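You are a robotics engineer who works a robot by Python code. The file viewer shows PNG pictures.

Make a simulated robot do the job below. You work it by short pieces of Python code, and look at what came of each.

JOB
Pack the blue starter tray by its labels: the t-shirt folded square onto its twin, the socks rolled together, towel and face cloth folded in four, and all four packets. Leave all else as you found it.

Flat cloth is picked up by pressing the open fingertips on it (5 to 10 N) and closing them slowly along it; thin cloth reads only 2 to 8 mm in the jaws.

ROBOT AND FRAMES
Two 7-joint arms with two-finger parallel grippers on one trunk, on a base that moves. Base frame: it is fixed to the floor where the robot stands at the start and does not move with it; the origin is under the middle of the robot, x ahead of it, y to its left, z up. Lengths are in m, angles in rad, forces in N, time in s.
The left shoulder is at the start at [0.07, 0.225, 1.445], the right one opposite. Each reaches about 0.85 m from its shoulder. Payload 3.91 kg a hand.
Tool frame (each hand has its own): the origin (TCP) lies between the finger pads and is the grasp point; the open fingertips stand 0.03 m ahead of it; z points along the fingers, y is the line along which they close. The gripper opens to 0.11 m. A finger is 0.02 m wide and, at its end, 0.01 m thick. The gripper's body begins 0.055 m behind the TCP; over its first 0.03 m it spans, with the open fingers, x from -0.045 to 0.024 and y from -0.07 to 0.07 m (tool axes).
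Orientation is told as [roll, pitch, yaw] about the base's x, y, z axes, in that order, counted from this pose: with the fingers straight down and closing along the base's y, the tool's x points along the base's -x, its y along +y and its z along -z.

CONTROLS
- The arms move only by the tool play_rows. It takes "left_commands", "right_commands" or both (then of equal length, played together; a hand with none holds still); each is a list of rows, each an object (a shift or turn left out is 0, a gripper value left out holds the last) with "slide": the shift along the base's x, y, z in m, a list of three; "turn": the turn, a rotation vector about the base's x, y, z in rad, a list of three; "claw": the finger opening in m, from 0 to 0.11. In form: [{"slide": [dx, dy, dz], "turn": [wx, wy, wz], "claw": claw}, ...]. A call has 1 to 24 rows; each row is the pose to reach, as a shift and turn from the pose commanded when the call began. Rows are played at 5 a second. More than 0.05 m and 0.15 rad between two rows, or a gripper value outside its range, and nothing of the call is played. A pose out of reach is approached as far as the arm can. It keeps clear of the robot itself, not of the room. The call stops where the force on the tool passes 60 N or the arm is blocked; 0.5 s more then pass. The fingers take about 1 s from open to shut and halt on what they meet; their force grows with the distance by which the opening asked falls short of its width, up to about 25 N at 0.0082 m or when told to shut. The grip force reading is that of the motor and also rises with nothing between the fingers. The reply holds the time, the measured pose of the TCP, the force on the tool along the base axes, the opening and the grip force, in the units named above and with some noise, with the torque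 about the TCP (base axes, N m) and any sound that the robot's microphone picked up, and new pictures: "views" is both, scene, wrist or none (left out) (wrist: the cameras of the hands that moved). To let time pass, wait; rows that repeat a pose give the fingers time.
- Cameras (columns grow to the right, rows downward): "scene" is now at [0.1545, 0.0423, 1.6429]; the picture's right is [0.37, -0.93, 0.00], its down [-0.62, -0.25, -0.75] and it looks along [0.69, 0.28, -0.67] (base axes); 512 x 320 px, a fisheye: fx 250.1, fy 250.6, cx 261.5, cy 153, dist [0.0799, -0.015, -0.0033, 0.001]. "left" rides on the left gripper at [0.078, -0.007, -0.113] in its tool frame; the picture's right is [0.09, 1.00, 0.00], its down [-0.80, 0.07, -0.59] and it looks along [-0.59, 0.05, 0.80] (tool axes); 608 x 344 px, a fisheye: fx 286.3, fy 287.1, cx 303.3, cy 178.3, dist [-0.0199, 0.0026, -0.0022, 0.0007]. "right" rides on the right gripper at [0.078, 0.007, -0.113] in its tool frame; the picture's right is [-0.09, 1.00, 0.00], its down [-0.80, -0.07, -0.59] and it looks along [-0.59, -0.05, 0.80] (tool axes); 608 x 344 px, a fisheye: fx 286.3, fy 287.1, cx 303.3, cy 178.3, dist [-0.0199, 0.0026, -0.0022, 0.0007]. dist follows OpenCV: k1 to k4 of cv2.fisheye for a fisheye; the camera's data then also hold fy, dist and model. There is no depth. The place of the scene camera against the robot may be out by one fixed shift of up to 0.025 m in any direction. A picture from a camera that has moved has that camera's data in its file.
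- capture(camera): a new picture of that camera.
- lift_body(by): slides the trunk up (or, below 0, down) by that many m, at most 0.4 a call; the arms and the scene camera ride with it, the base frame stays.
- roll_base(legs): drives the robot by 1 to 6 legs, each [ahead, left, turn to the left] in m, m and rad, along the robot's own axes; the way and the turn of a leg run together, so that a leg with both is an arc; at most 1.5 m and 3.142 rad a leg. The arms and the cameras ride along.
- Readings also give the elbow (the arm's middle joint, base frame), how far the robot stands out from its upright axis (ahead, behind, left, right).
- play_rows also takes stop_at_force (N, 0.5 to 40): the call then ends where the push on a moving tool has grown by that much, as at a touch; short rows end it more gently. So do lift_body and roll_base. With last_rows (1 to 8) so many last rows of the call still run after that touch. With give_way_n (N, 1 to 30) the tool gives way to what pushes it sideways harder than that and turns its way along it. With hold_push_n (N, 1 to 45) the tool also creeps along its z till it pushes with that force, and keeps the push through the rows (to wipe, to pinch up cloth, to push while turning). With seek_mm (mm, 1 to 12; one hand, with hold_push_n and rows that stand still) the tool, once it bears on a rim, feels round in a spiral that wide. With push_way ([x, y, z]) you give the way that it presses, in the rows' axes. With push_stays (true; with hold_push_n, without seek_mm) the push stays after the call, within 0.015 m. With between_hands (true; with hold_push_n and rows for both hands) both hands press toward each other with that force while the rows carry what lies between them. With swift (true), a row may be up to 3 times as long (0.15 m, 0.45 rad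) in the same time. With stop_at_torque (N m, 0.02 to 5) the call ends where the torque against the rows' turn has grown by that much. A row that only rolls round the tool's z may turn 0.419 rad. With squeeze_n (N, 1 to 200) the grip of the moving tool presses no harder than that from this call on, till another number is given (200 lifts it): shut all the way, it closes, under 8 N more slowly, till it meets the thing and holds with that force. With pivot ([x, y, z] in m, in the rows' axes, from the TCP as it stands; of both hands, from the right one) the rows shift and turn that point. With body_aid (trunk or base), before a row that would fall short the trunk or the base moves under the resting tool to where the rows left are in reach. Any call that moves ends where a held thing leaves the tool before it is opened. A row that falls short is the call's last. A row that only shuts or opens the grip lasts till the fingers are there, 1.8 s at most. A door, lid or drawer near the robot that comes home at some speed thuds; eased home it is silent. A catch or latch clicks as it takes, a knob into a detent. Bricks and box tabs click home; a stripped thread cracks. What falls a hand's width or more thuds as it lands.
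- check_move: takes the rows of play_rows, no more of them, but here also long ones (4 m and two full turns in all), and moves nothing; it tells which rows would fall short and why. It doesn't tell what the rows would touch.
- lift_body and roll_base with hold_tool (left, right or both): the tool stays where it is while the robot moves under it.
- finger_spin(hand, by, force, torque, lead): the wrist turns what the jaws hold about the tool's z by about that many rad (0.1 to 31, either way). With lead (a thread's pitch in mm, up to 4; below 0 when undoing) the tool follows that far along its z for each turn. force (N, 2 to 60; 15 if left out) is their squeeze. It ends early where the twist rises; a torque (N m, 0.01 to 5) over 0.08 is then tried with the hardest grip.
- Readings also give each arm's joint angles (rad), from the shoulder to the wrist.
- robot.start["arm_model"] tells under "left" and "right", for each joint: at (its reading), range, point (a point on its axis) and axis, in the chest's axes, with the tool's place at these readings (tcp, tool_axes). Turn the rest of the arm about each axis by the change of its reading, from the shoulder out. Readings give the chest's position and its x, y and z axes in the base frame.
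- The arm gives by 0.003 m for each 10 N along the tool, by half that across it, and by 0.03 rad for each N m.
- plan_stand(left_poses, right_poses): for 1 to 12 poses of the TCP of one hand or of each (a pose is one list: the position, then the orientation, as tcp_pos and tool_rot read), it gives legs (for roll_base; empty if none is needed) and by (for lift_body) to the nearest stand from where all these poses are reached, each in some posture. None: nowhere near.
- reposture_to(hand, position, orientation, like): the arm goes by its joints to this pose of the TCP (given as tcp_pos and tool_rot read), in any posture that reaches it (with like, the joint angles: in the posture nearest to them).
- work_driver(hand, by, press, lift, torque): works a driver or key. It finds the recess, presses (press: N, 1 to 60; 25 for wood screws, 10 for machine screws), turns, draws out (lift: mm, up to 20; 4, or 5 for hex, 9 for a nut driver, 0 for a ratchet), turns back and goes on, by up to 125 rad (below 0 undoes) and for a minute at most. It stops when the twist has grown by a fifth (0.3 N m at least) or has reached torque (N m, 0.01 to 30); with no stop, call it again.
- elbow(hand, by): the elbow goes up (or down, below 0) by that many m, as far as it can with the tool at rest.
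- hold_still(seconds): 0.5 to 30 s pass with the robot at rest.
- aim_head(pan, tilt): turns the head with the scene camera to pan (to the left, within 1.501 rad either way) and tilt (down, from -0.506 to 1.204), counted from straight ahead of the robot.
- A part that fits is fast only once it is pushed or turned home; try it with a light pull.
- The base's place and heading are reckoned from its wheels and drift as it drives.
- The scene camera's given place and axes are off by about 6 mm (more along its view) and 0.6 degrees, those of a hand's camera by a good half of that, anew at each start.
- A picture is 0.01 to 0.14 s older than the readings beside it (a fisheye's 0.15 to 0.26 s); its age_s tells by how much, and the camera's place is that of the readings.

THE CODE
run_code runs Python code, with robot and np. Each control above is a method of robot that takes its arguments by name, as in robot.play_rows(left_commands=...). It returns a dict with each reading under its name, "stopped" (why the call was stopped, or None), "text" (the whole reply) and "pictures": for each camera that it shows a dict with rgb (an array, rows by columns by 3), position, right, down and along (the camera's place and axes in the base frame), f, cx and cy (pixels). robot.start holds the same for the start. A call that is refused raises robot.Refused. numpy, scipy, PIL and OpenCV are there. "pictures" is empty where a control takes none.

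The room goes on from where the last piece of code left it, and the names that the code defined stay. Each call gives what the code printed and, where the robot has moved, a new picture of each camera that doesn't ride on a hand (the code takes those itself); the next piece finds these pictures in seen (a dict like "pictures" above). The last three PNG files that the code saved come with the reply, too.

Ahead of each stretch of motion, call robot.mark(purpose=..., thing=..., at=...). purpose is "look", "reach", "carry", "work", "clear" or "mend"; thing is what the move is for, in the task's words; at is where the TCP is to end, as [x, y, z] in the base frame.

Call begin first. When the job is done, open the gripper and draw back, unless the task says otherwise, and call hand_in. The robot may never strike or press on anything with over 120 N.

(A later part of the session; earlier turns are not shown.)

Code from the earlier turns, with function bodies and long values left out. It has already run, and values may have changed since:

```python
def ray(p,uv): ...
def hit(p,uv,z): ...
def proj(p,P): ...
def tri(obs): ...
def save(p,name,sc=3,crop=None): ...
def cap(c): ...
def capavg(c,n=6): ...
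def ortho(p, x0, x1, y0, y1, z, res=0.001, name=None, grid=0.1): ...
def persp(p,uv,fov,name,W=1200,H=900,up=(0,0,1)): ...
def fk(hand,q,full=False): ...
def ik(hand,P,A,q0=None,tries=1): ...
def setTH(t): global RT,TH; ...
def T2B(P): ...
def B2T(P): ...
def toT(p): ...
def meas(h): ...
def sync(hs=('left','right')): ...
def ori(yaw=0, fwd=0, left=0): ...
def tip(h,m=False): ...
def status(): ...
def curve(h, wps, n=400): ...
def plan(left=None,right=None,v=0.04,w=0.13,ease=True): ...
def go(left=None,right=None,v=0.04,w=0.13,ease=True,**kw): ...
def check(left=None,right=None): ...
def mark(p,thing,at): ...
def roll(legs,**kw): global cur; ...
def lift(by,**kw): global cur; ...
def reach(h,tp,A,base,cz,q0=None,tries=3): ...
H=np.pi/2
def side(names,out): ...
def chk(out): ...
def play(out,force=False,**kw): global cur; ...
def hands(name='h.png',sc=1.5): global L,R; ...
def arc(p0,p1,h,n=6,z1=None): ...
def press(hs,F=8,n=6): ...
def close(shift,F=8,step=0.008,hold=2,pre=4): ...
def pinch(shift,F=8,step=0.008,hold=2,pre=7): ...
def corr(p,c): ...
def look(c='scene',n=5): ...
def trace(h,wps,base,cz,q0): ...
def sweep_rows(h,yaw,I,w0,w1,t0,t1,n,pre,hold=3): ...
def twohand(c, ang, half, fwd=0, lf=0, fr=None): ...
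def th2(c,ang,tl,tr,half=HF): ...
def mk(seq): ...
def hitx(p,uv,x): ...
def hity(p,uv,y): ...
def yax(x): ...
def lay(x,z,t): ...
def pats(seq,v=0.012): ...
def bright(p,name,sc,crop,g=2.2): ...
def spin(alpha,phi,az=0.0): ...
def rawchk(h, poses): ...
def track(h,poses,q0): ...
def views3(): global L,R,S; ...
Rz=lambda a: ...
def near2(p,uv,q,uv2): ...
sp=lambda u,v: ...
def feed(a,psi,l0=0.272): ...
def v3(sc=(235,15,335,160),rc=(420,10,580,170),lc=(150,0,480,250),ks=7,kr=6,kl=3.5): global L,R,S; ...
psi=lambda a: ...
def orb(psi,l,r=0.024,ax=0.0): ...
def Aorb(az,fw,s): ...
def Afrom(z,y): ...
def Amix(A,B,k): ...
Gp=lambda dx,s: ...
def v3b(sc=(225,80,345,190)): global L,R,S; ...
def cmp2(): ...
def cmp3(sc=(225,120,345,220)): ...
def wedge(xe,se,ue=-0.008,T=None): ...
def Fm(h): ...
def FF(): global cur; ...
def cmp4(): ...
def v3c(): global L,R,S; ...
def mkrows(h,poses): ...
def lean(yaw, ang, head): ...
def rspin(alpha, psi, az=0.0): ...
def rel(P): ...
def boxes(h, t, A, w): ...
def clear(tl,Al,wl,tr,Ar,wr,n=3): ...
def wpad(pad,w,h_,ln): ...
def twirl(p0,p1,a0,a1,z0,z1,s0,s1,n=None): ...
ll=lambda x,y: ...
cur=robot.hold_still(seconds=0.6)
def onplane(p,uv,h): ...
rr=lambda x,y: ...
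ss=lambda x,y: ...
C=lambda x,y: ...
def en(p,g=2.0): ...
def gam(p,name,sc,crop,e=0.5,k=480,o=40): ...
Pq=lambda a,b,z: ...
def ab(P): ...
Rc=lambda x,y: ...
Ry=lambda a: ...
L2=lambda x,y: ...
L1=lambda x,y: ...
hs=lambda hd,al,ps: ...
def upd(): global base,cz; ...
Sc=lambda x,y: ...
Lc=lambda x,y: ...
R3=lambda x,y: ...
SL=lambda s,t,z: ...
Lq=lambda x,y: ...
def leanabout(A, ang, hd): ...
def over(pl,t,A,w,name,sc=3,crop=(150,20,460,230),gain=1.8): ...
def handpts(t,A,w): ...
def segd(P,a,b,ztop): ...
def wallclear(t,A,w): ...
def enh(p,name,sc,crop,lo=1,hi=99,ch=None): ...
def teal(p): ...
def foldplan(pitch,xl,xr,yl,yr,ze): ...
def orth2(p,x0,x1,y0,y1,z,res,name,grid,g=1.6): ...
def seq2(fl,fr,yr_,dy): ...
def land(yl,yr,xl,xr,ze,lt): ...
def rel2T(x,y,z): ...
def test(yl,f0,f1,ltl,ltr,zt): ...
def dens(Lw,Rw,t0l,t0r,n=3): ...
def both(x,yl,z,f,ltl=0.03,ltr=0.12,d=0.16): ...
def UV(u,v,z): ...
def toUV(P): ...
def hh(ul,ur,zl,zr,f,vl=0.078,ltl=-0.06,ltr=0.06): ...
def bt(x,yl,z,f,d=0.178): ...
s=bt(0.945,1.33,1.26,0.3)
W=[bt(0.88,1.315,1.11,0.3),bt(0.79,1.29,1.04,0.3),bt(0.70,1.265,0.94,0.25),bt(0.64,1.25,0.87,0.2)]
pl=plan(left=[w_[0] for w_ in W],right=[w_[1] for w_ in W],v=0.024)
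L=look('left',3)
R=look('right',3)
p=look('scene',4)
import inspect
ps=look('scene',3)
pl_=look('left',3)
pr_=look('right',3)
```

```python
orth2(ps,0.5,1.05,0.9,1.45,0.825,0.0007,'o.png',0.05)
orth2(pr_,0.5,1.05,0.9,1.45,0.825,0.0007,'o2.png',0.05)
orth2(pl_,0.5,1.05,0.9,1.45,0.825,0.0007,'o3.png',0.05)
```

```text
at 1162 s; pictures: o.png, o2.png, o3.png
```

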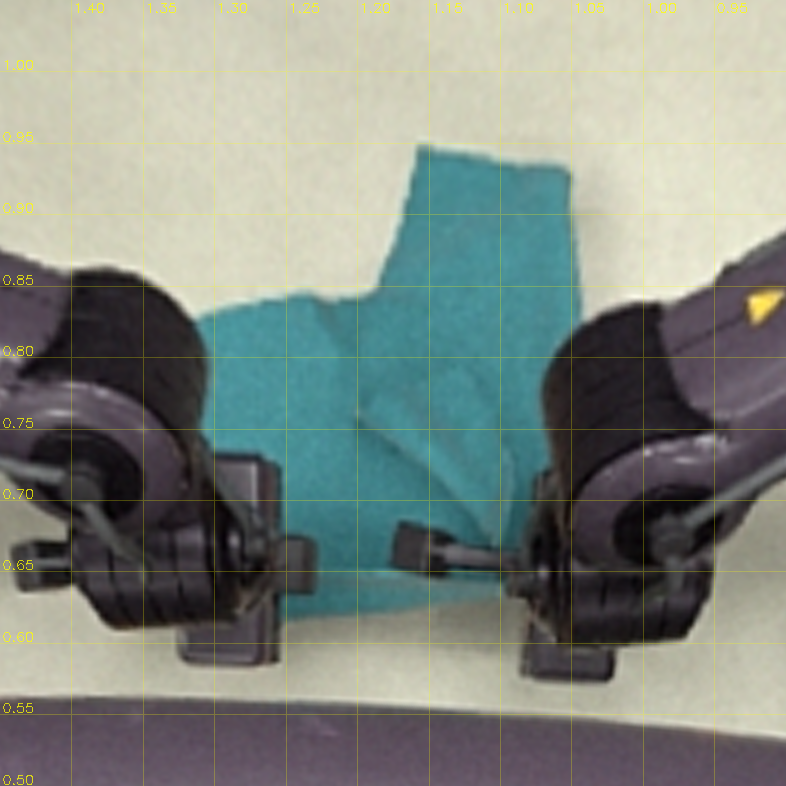

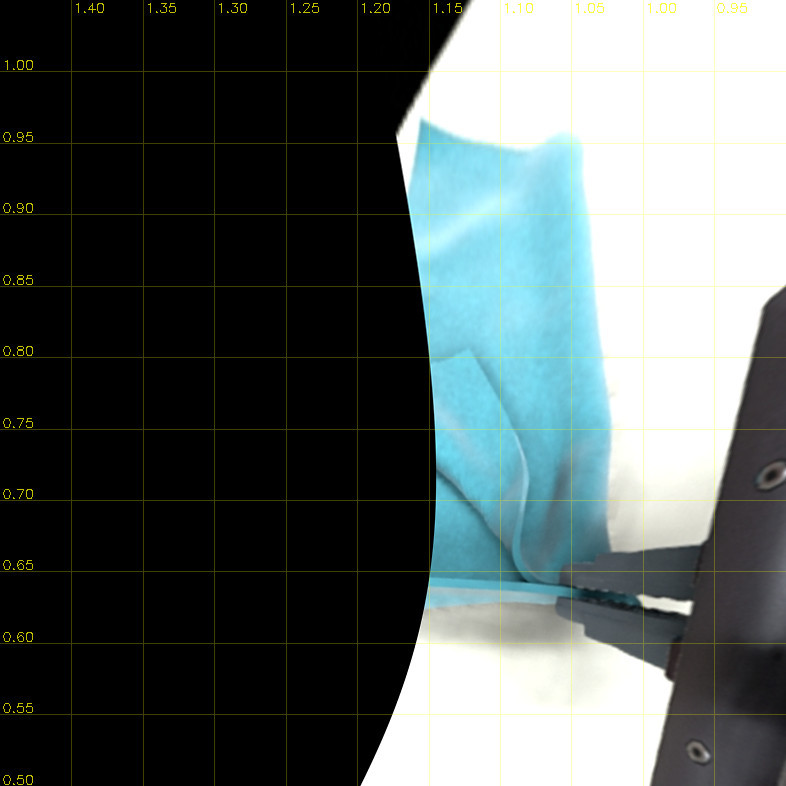

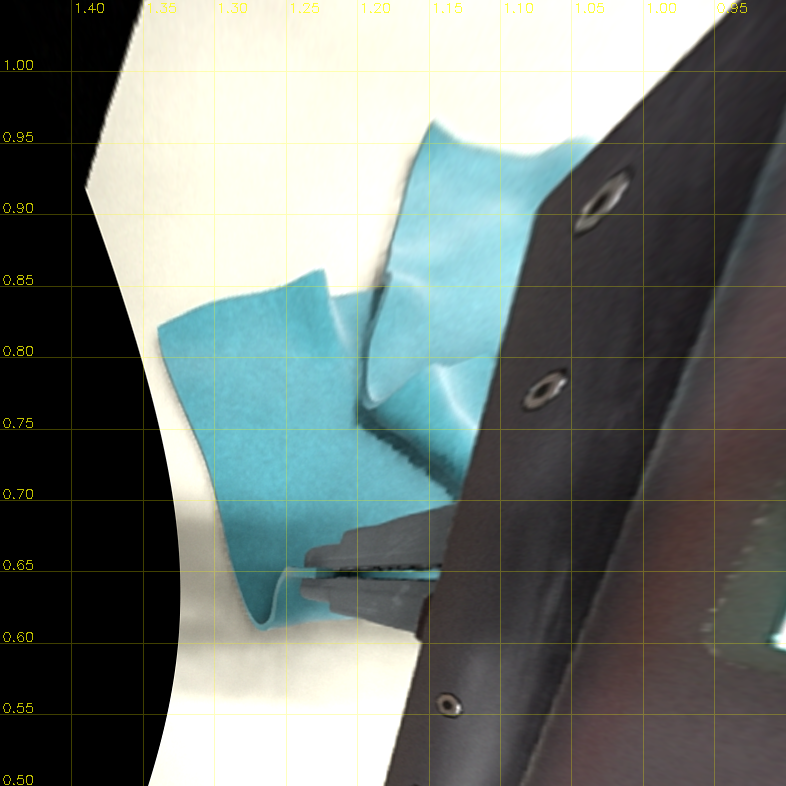

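```python
ps=look('scene',8)
enh(ps,'s.png',8,(200,115,300,230))
enh(pr_,'r.png',4,(250,0,590,200))
enh(pl_,'l.png',4,(330,100,560,260))
```

```text
at 1162 s; pictures: s.png, r.png, l.png
```

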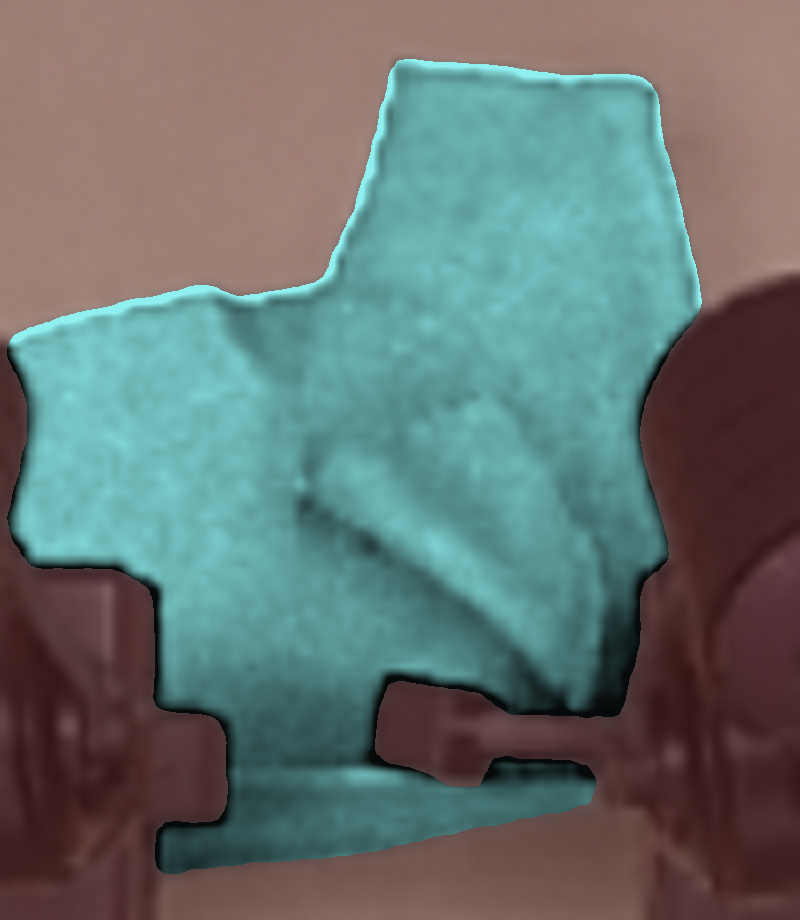

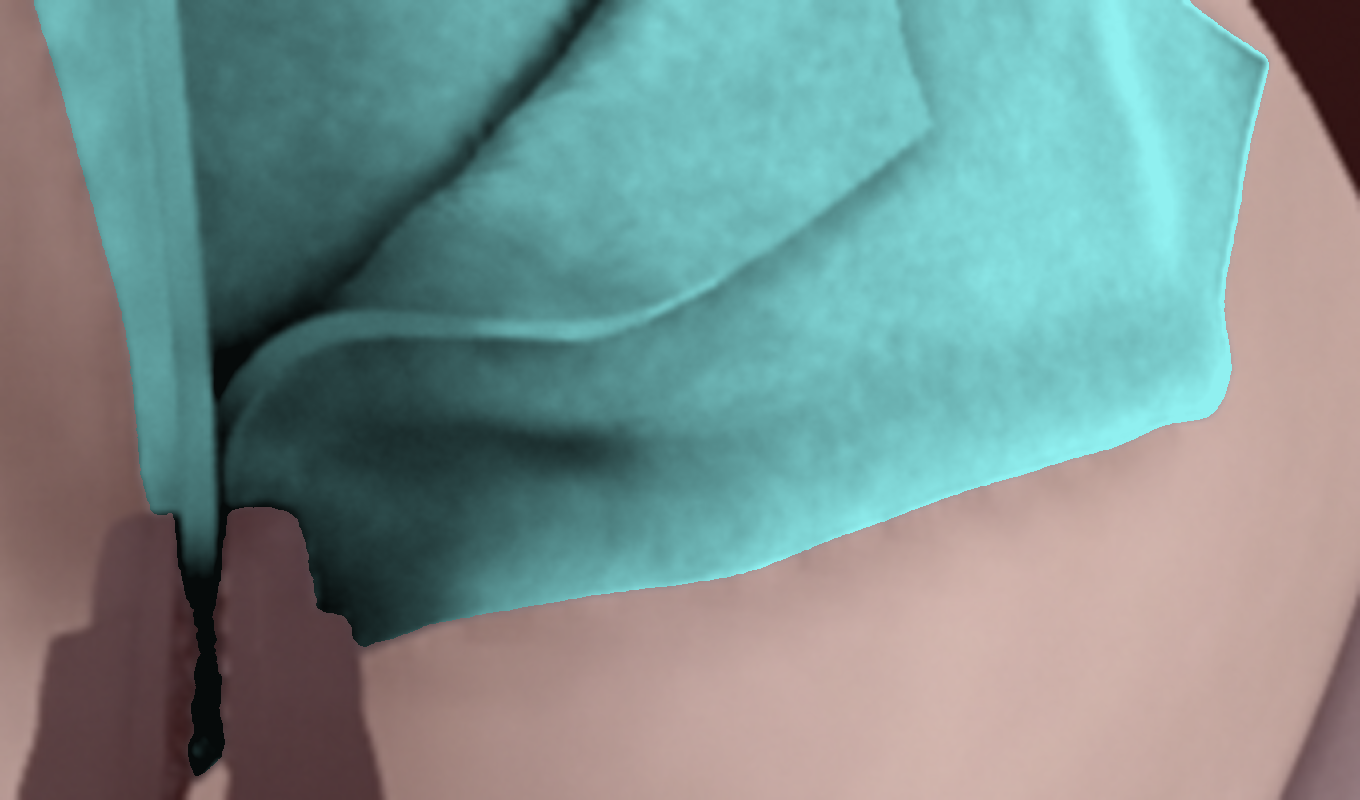

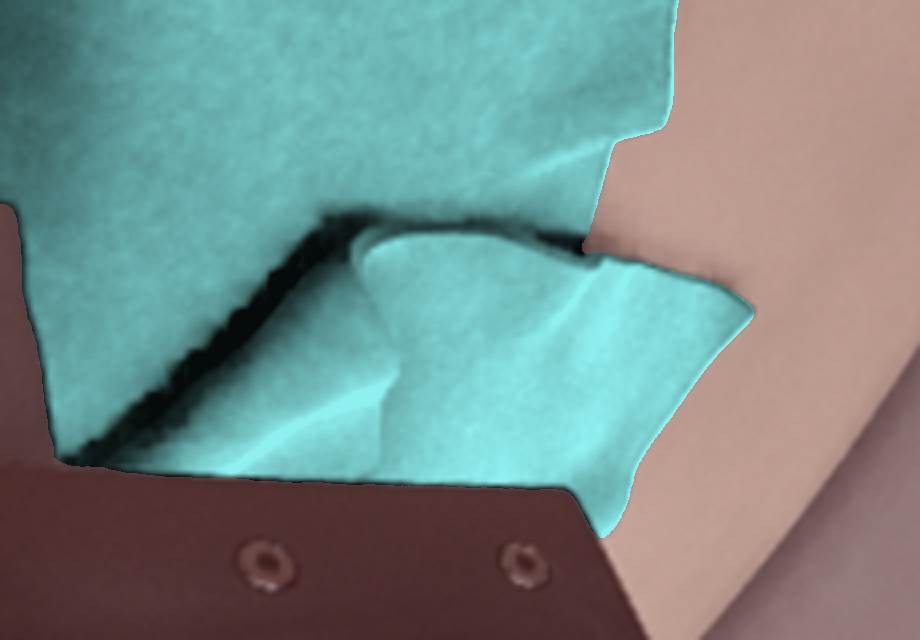

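```python
print('C',near2(ps,(260.6,164.3),pr_,(482.6,31.3)))
print('bend',near2(ps,(274,182.5),pr_,(399.6,83.3)))
print('B',near2(ps,(249.3,122),pr_,(566.5,15)), near2(pl_,(518,177.8),pr_,(566.5,15)))
print('turn',near2(ps,(238,176),pl_,(418,162)))
print('ridge',near2(ps,(251.5,168),pl_,(429,193.5)))
for uv in [(482.6,31.3),(455,52),(427,73),(400,83.3),(370,82),(340,80)]:
    print(uv,[np.round(hit(pr_,uv,z),3)[:2] for z in (0.835,0.85,0.865)])
```

```text
C (array([0.781, 1.126, 0.851]), np.float64(0.004))
bend (array([0.722, 1.087, 0.831]), np.float64(0.0167))
B (array([0.938, 1.155, 0.841]), np.float64(0.0015)) (array([0.951, 1.155, 0.833]), np.float64(0.0021))
turn (array([0.756, 1.197, 0.834]), np.float64(0.0028))
ridge (array([0.78 , 1.157, 0.836]), np.float64(0.0066))
(482.6, 31.3) [array([[0.796, 1.123, 0.835]]), array([[0.781, 1.124, 0.85 ]]), array([[0.766, 1.126, 0.865]])]
(455, 52) [array([[0.765, 1.105, 0.835]]), array([[0.752, 1.108, 0.85 ]]), array([[0.739, 1.111, 0.865]])]
(427, 73) [array([[0.737, 1.089, 0.835]]), array([[0.727, 1.094, 0.85 ]]), array([[0.716, 1.098, 0.865]])]
(400, 83.3) [array([[0.713, 1.084, 0.835]]), array([[0.704, 1.089, 0.85 ]]), array([[0.696, 1.093, 0.865]])]
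(370, 82) [array([[0.689, 1.088, 0.835]]), array([[0.683, 1.092, 0.85 ]]), array([[0.676, 1.097, 0.865]])]
(340, 80) [array([[0.667, 1.092, 0.835]]), array([[0.663, 1.096, 0.85 ]]), array([[0.658, 1.1  , 0.865]])]
at 1162 s; pictures: none, as the robot has not moved
```

```python
A1=ori(3*H-0.05,0.05,0)
pl=plan(left=[((0.60,1.25,0.858),ori(3*H-0.05,0.12,-0.03),None),((0.565,1.252,0.845),A1,None)],right=[((0.595,1.07,0.858),ori(3*H-0.05,0.12,0.03),None),((0.56,1.073,0.845),A1,None)],v=0.025)
t=chk(pl); print(t)
if 'every row is in reach' in t:
    mark('mend','towel',(0.56,1.073,0.845))
    play(pl); status()
    ps=look('scene',4); enh(ps,'s.png',2,None); orth2(ps,0.5,1.05,0.9,1.45,0.825,0.0007,'o.png',0.05)
```

```text
every row is in reach
left tip [0.5661 1.2502 0.8454] z [ 0.05 -0.   -1.  ] y [ 1.   -0.05  0.05] w 0.0031 gf 25.0 F [-1.1  0.4  0.1] elb [0.69 1.48 1.25] q [ 1.27  0.49 -2.23  2.2  -1.03 -0.72  1.61]
right tip [0.5608 1.0711 0.8445] z [ 0.05  0.   -1.  ] y [ 1.   -0.05  0.05] w 0.0047 gf 16.6 F [ 0.1 -0.   1.2] elb [0.69 0.86 1.27] q [ 1.37  0.19 -2.29  2.11 -1.   -0.59 -1.31]
base [0.353 1.15 ] -0.058 chest z 1.3462 t 1162.8 stopped None
EXTRA ["left joints allow a turn about the tool's z of: [4.712, -1.571]", "right joints allow a turn about the tool's z of: [4.538, -1.92]"]
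at 1163 s; pictures: scene, s.png, o.png
```

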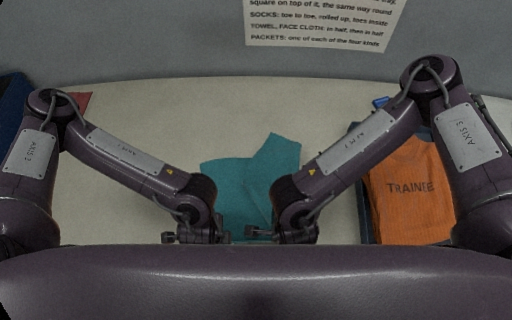

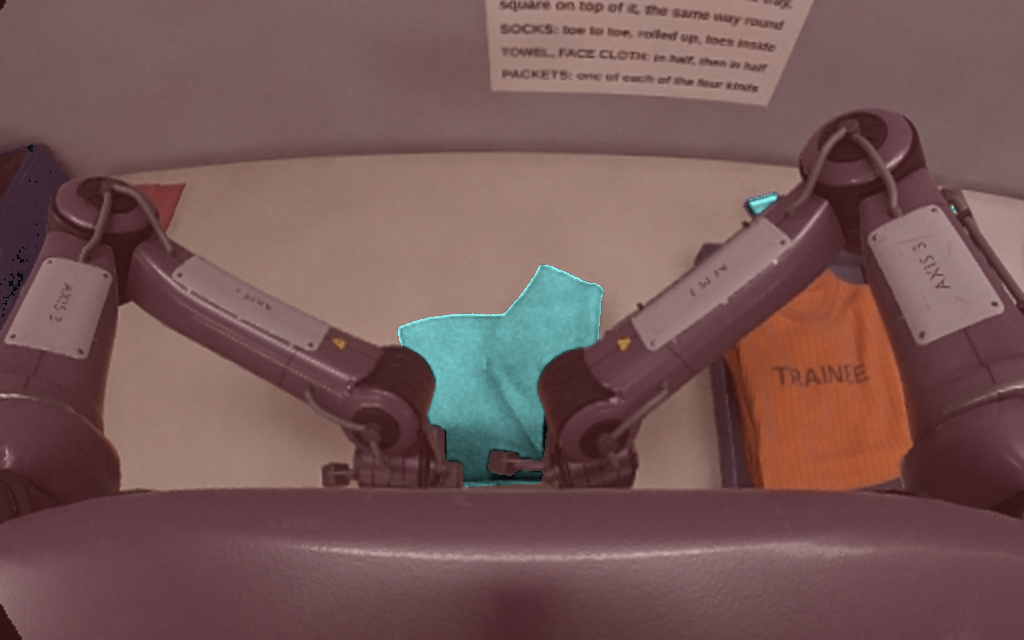

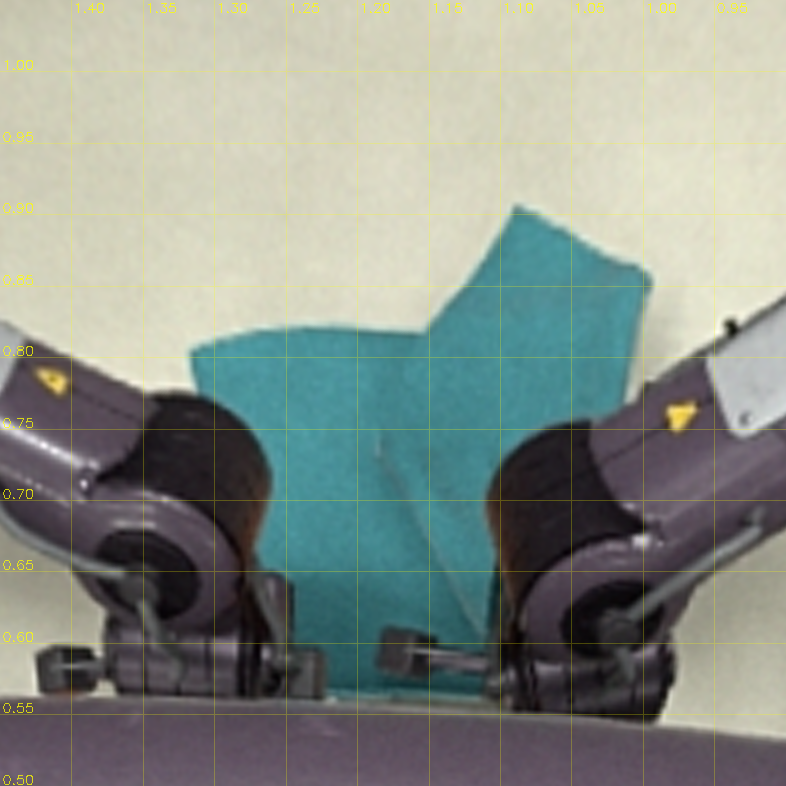

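```python
pl_=look('left',3); pr_=look('right',3)
enh(pl_,'l.png',2,None); enh(pr_,'r.png',2,None)
```

```text
at 1163 s; pictures: l.png, r.png
```

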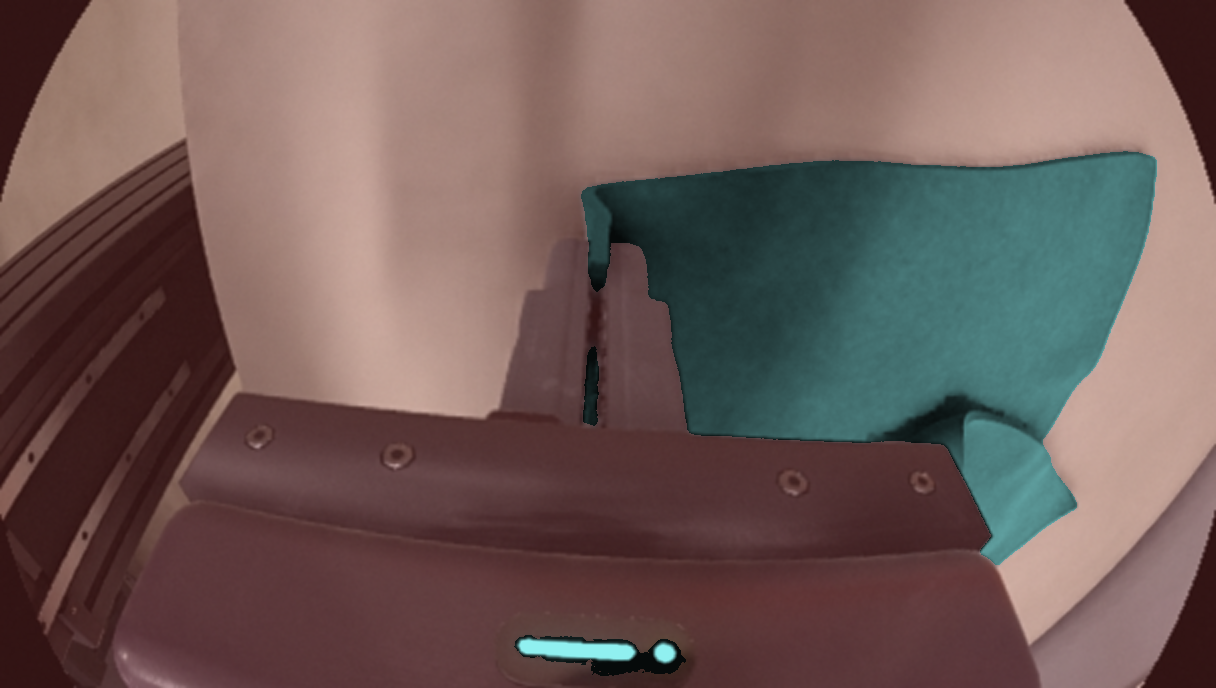

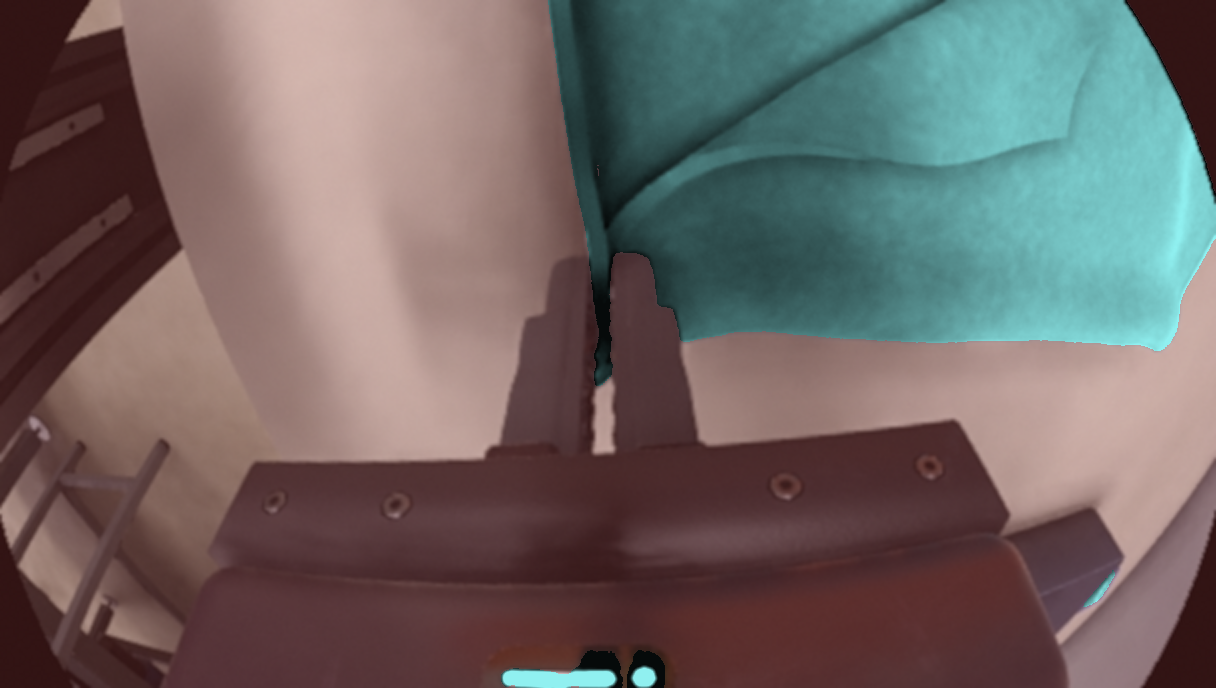

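```python
AL=ori(3*H+0.26,-0.04,0); AR=ori(H-0.49,-0.04,0)
L=[((0.563,1.252,0.848),None,0.03),((0.575,1.26,0.91),None,0.05),((0.66,1.285,0.935),ori(3*H+0.05,0.02,0),None),((0.74,1.293,0.925),ori(3*H+0.16,0,0),None),((0.795,1.291,0.885),AL,None)]
R=[((0.558,1.073,0.848),None,0.03),((0.57,1.06,0.91),ori(3*H-0.3,0.05,0),0.05),((0.67,1.04,0.94),ori(np.pi+0.2,0.03,0),None),((0.79,1.05,0.93),ori(np.pi-1.0,0,0),None),((0.8806,1.076,0.885),AR,None)]
pl=plan(left=L,right=R,w=0.14); print(len(pl['left']))
print(min(clear(a[0]+0.03*a[1][:,2],a[1],a[2],b[0]+0.03*b[1][:,2],b[1],b[2],1)[0] for a,b in zip(pl['left'],pl['right'])))
t=chk(pl); print(t)
if 'every row is in reach' in t:
    mark('mend','towel',(0.8806,1.076,0.885))
    play(pl); status()
    pl_=look('left',3); pr_=look('right',3)
    over(pl_,(0.795,1.291,0.822),AL,0.05,'l.png'); over(pr_,(0.8806,1.076,0.822),AR,0.05,'r.png')
```

```text
28
(0.034, 'Lbody', 'Rcam')
right hand would fall short: row 22, 23, 24 (row 22: joint 3, 7 at its end (1 is at the shoulder); short by 0.008 m and 1.553 rad; another posture of the arm reaches the last pose; with body_aid the robot looks for a place from which the rows are in reach)
at 1163 s; pictures: scene
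```

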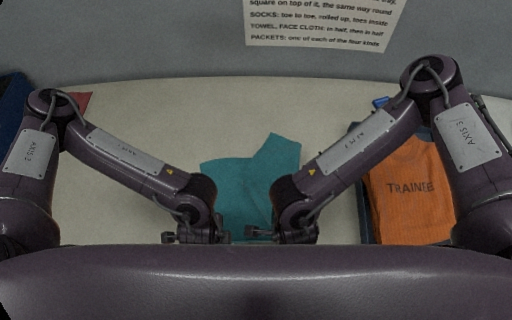

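```python
h1={h:v[:15] for h,v in pl.items()}; h2={h:v[15:] for h,v in pl.items()}
t=chk(h1); print(t)
if 'every row is in reach' in t:
    mark('mend','towel',(0.8806,1.076,0.885))
    play(h1,force=True); play(h2); status()
    pl_=look('left',3); pr_=look('right',3)
    over(pl_,(0.795,1.291,0.822),AL,0.05,'l.png'); over(pr_,(0.8806,1.076,0.822),AR,0.05,'r.png')
```

```text
every row is in reach
left tip [0.7962 1.2897 0.8855] z [-0.03 -0.   -1.  ] y [ 0.97  0.25 -0.03] w 0.0499 gf 0.0 F [-1.7  1.9  1.1] elb [0.69 1.52 1.32] q [ 1.5   0.63 -2.03  1.7  -1.09 -0.09  1.36]
right tip [0.8818 1.0754 0.8835] z [-0.04  0.   -1.  ] y [-0.88  0.47  0.04] w 0.0503 gf 0.1 F [-1.6 -1.1  0.3] elb [0.69 0.88 1.26] q [ 1.31  0.13 -1.72  0.97 -1.3  -0.09  1.28]
base [0.353 1.15 ] -0.058 chest z 1.3456 t 1169.6 stopped None
EXTRA ["left joints allow a turn about the tool's z of: [4.538, -1.745]", "right joints allow a turn about the tool's z of: [1.92, -4.712]"]
at 1170 s; pictures: scene, l.png, r.png
```

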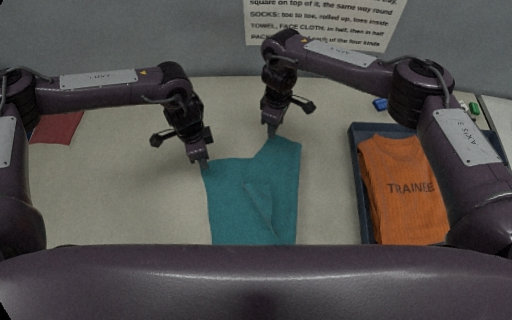

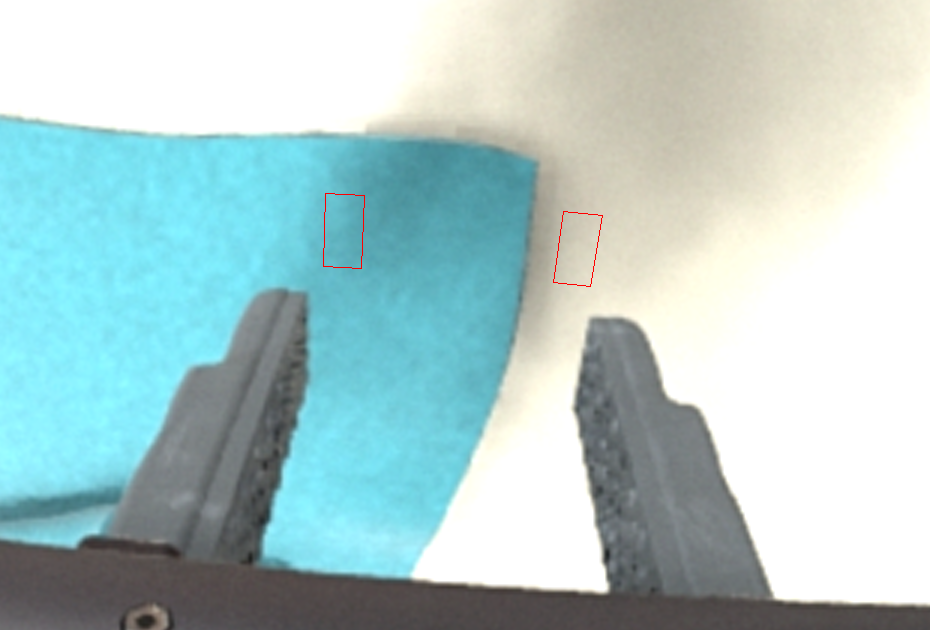

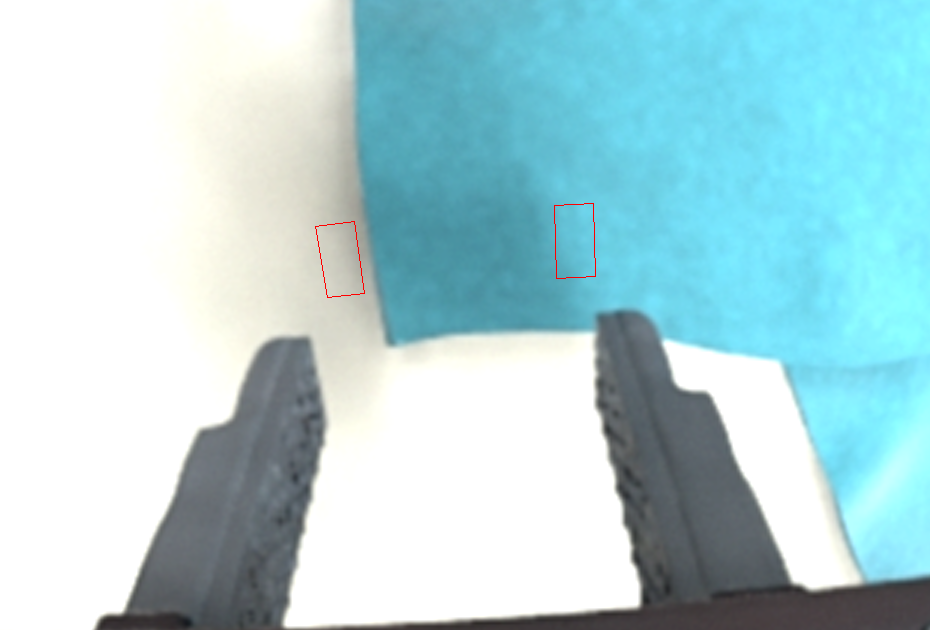

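```python
nL=np.array([np.cos(0.26),np.sin(0.26),0]); nR=np.array([np.cos(-0.49),np.sin(-0.49),0])
tL=np.array([0.795,1.291,0.829])+0.002*nL; tR=np.array([0.8806,1.076,0.829])+0.006*nR
mark('mend','towel',tR)
go(left=[(tL,AL,None)],right=[(tR,AR,None)],v=0.025)
pinch({'left':-0.022*nL,'right':-0.022*nR},F=6,pre=5); sync(); status()
pl_=look('left',3); pr_=look('right',3)
enh(pl_,'l.png',3,(150,20,460,230)); enh(pr_,'r.png',3,(150,20,460,230))
```

```text
left tip [0.778  1.284  0.8231] z [-0.04  0.   -1.  ] y [ 0.96  0.26 -0.04] w 0.0047 gf 24.7 F [-0.8  2.   8.5] elb [0.69 1.5  1.28] q [ 1.35  0.57 -2.06  1.6  -0.99 -0.17  1.33]
right tip [0.869  1.0827 0.8233] z [-0.04  0.   -1.  ] y [-0.88  0.47  0.04] w 0.0035 gf 25.2 F [ 0.6 -1.6  8. ] elb [0.68 0.9  1.23] q [ 1.2   0.07 -1.76  0.85 -1.19 -0.12  1.23]
base [0.353 1.15 ] -0.058 chest z 1.3457 t 1174.0 stopped None
EXTRA ["left joints allow a turn about the tool's z of: [4.538, -1.92]", "right joints allow a turn about the tool's z of: [3.491, -4.712]"]
at 1174 s; pictures: scene, l.png, r.png
```

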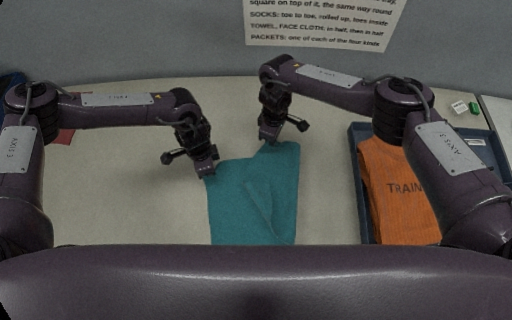

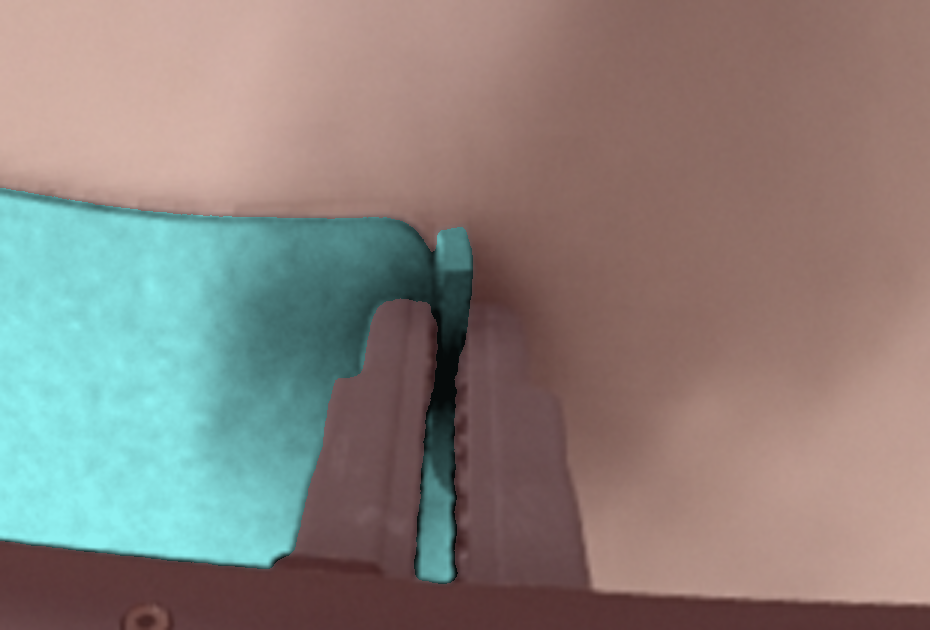

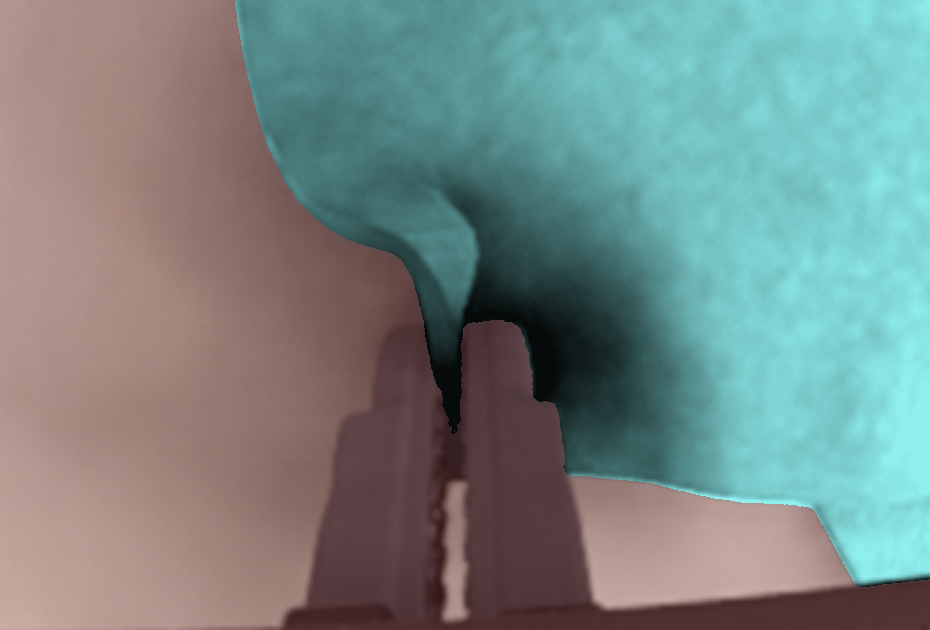

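```python
YW=3*H-0.05
def rt(x,y,z): # towel work frame: x from the robot's heading, y about the robot's middle
    c,s=np.cos(-0.05),np.sin(-0.05); return np.array([0.353+c*x-s*y,1.19+s*x+c*y,z])
L=[((0.778,1.288,0.87),ori(3*H+0.22,0.05,0),None),((0.79,1.31,0.95),ori(3*H+0.12,0.2,0),None),((0.815,1.335,1.04),ori(3*H+0.03,0.35,0),None),(rt(0.48,0.19,1.13),ori(YW,0.5,0),None)]
R=[((0.865,1.078,0.87),ori(H-0.15,0.05,0),None),((0.85,1.045,0.95),ori(np.pi-0.55,0.2,0),None),((0.835,1.005,1.04),ori(np.pi+0.55,0.35,0),None),(rt(0.48,-0.19,1.13),ori(YW,0.5,0),None)]
pl=plan(left=L,right=R,w=0.14); n=len(pl['left']); print(n, L[-1][0],R[-1][0])
h1={h:v[:n//2] for h,v in pl.items()}; h2={h:v[n//2:] for h,v in pl.items()}
t=chk(h1); print(t)
if 'every row is in reach' in t:
    mark('mend','towel',R[-1][0])
    play(h1,force=True); print(cur['left opening'] if 'left opening' in cur else '')
    t=chk(h2); print(t)
    if 'every row is in reach' in t: play(h2,force=True)
    status()
    ps=look('scene',3); pl_=look('left',3); pr_=look('right',3)
    enh(ps,'s.png',2,None); enh(pl_,'l.png',2,None); enh(pr_,'r.png',2,None)
```

```text
27 [0.8419 1.3558 1.13  ] [0.8229 0.9762 1.13  ]
every row is in reach

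every row is in reach
left tip [0.8402 1.3557 1.1276] z [ 0.48 -0.   -0.88] y [ 0.88 -0.06  0.48] w 0.0031 gf 25.4 F [-1.   0.7  0.7] elb [0.58 1.62 1.4 ] q [ 2.01  1.11 -1.87  2.27 -1.33 -0.26  1.13]
right tip [0.8217 0.9758 1.1277] z [ 0.48 -0.   -0.88] y [ 0.88 -0.05  0.48] w 0.0031 gf 24.9 F [-1.8 -1.3 -1. ] elb [0.59 0.72 1.48] q [ 2.23  0.73 -2.11  2.24 -1.13 -0.17 -1.7 ]
base [0.353 1.15 ] -0.058 chest z 1.3456 t 1181.2 stopped None
EXTRA ["left joints allow a turn about the tool's z of: [4.189, -1.92]", "right joints allow a turn about the tool's z of: [4.712, -1.396]"]
at 1182 s; pictures: scene, s.png, l.png, r.png
```

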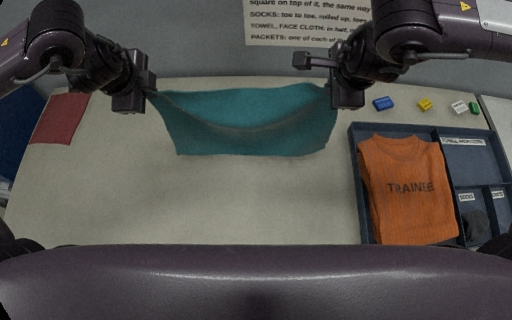

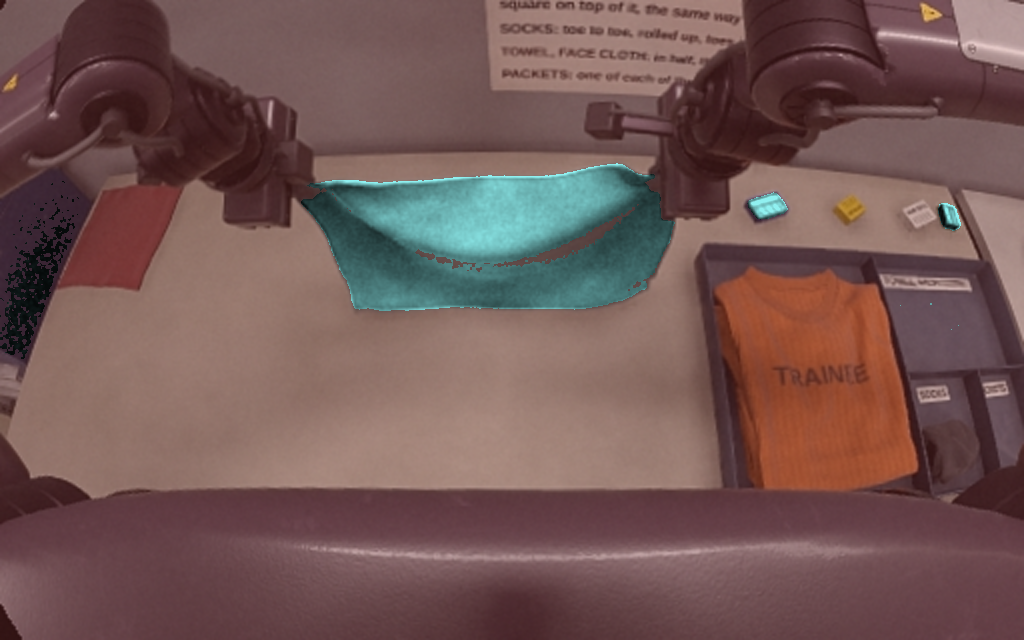

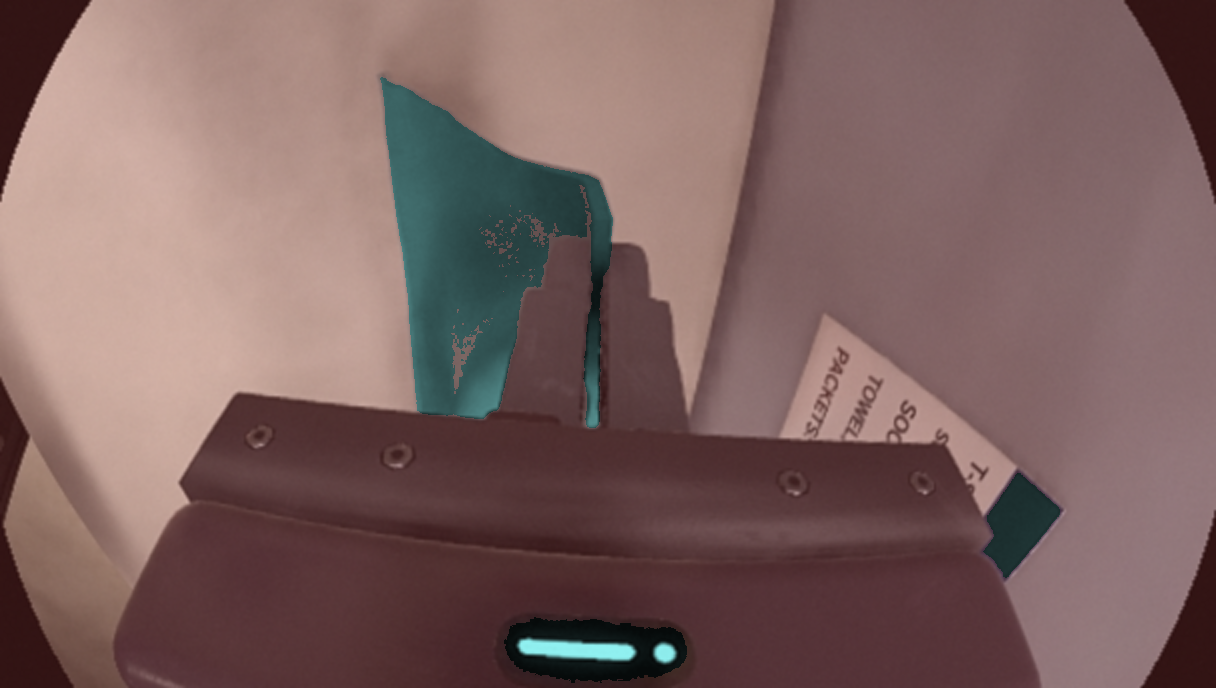

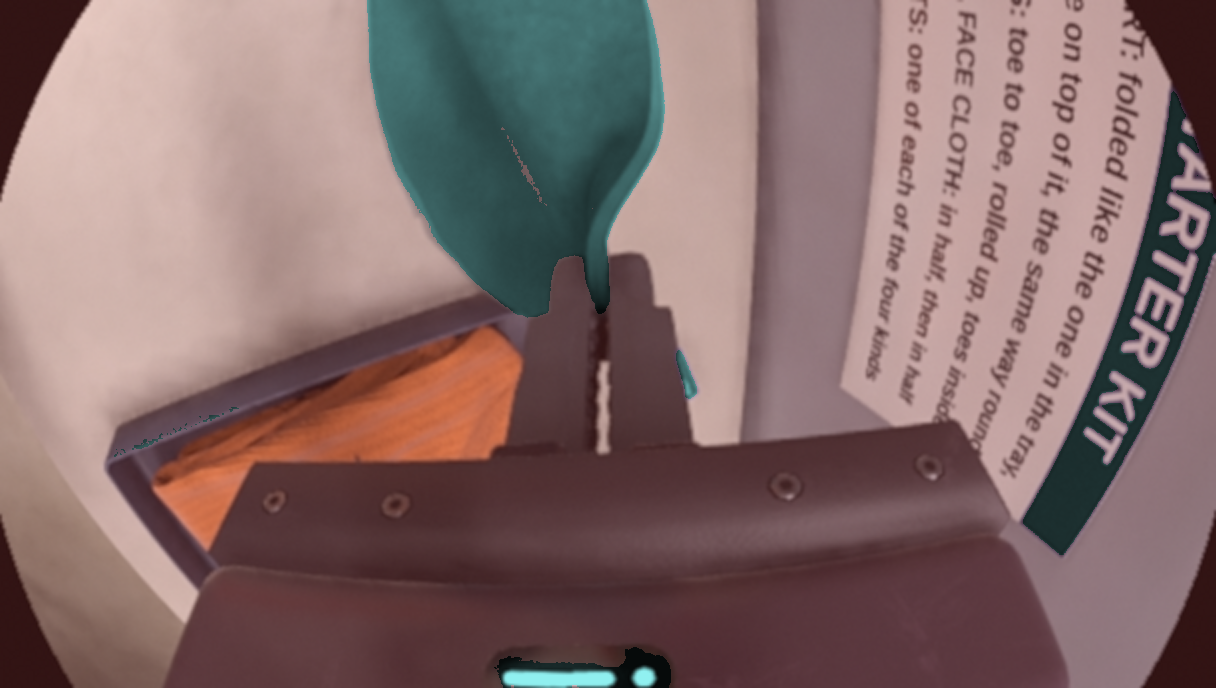

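```python
print('bottom left',near2(ps,(177.5,154),pl_,(190.5,37.5)))
go(left=[(rt(0.485,0.215,1.13),None,None)],right=[(rt(0.485,-0.19,1.13),None,None)],v=0.02)
status()
ps=look('scene',4); pl_=look('left',3); pr_=look('right',3)
bright(ps,'s.png',4,(120,40,380,200),1.8); enh(pl_,'l.png',2,None); enh(pr_,'r.png',2,None)
```

```text
bottom left (array([0.823, 1.383, 0.854]), np.float64(0.0088))
left tip [0.8465 1.381  1.1275] z [ 0.48 -0.   -0.88] y [ 0.88 -0.06  0.48] w 0.0031 gf 24.6 F [-1.4  2.   0.9] elb [0.56 1.63 1.39] q [ 2.    1.2  -1.87  2.25 -1.31 -0.26  1.01]
right tip [0.826  0.9763 1.1278] z [ 0.48 -0.   -0.88] y [ 0.88 -0.05  0.48] w 0.0031 gf 25.0 F [-2.  -0.4 -0.1] elb [0.59 0.72 1.48] q [ 2.22  0.73 -2.11  2.23 -1.12 -0.17 -1.71]
base [0.353 1.15 ] -0.058 chest z 1.3456 t 1185.3 stopped None
EXTRA ["left joints allow a turn about the tool's z of: [4.014, -1.92]", "right joints allow a turn about the tool's z of: [4.712, -1.396]"]
at 1186 s; pictures: scene, s.png, l.png, r.png
```

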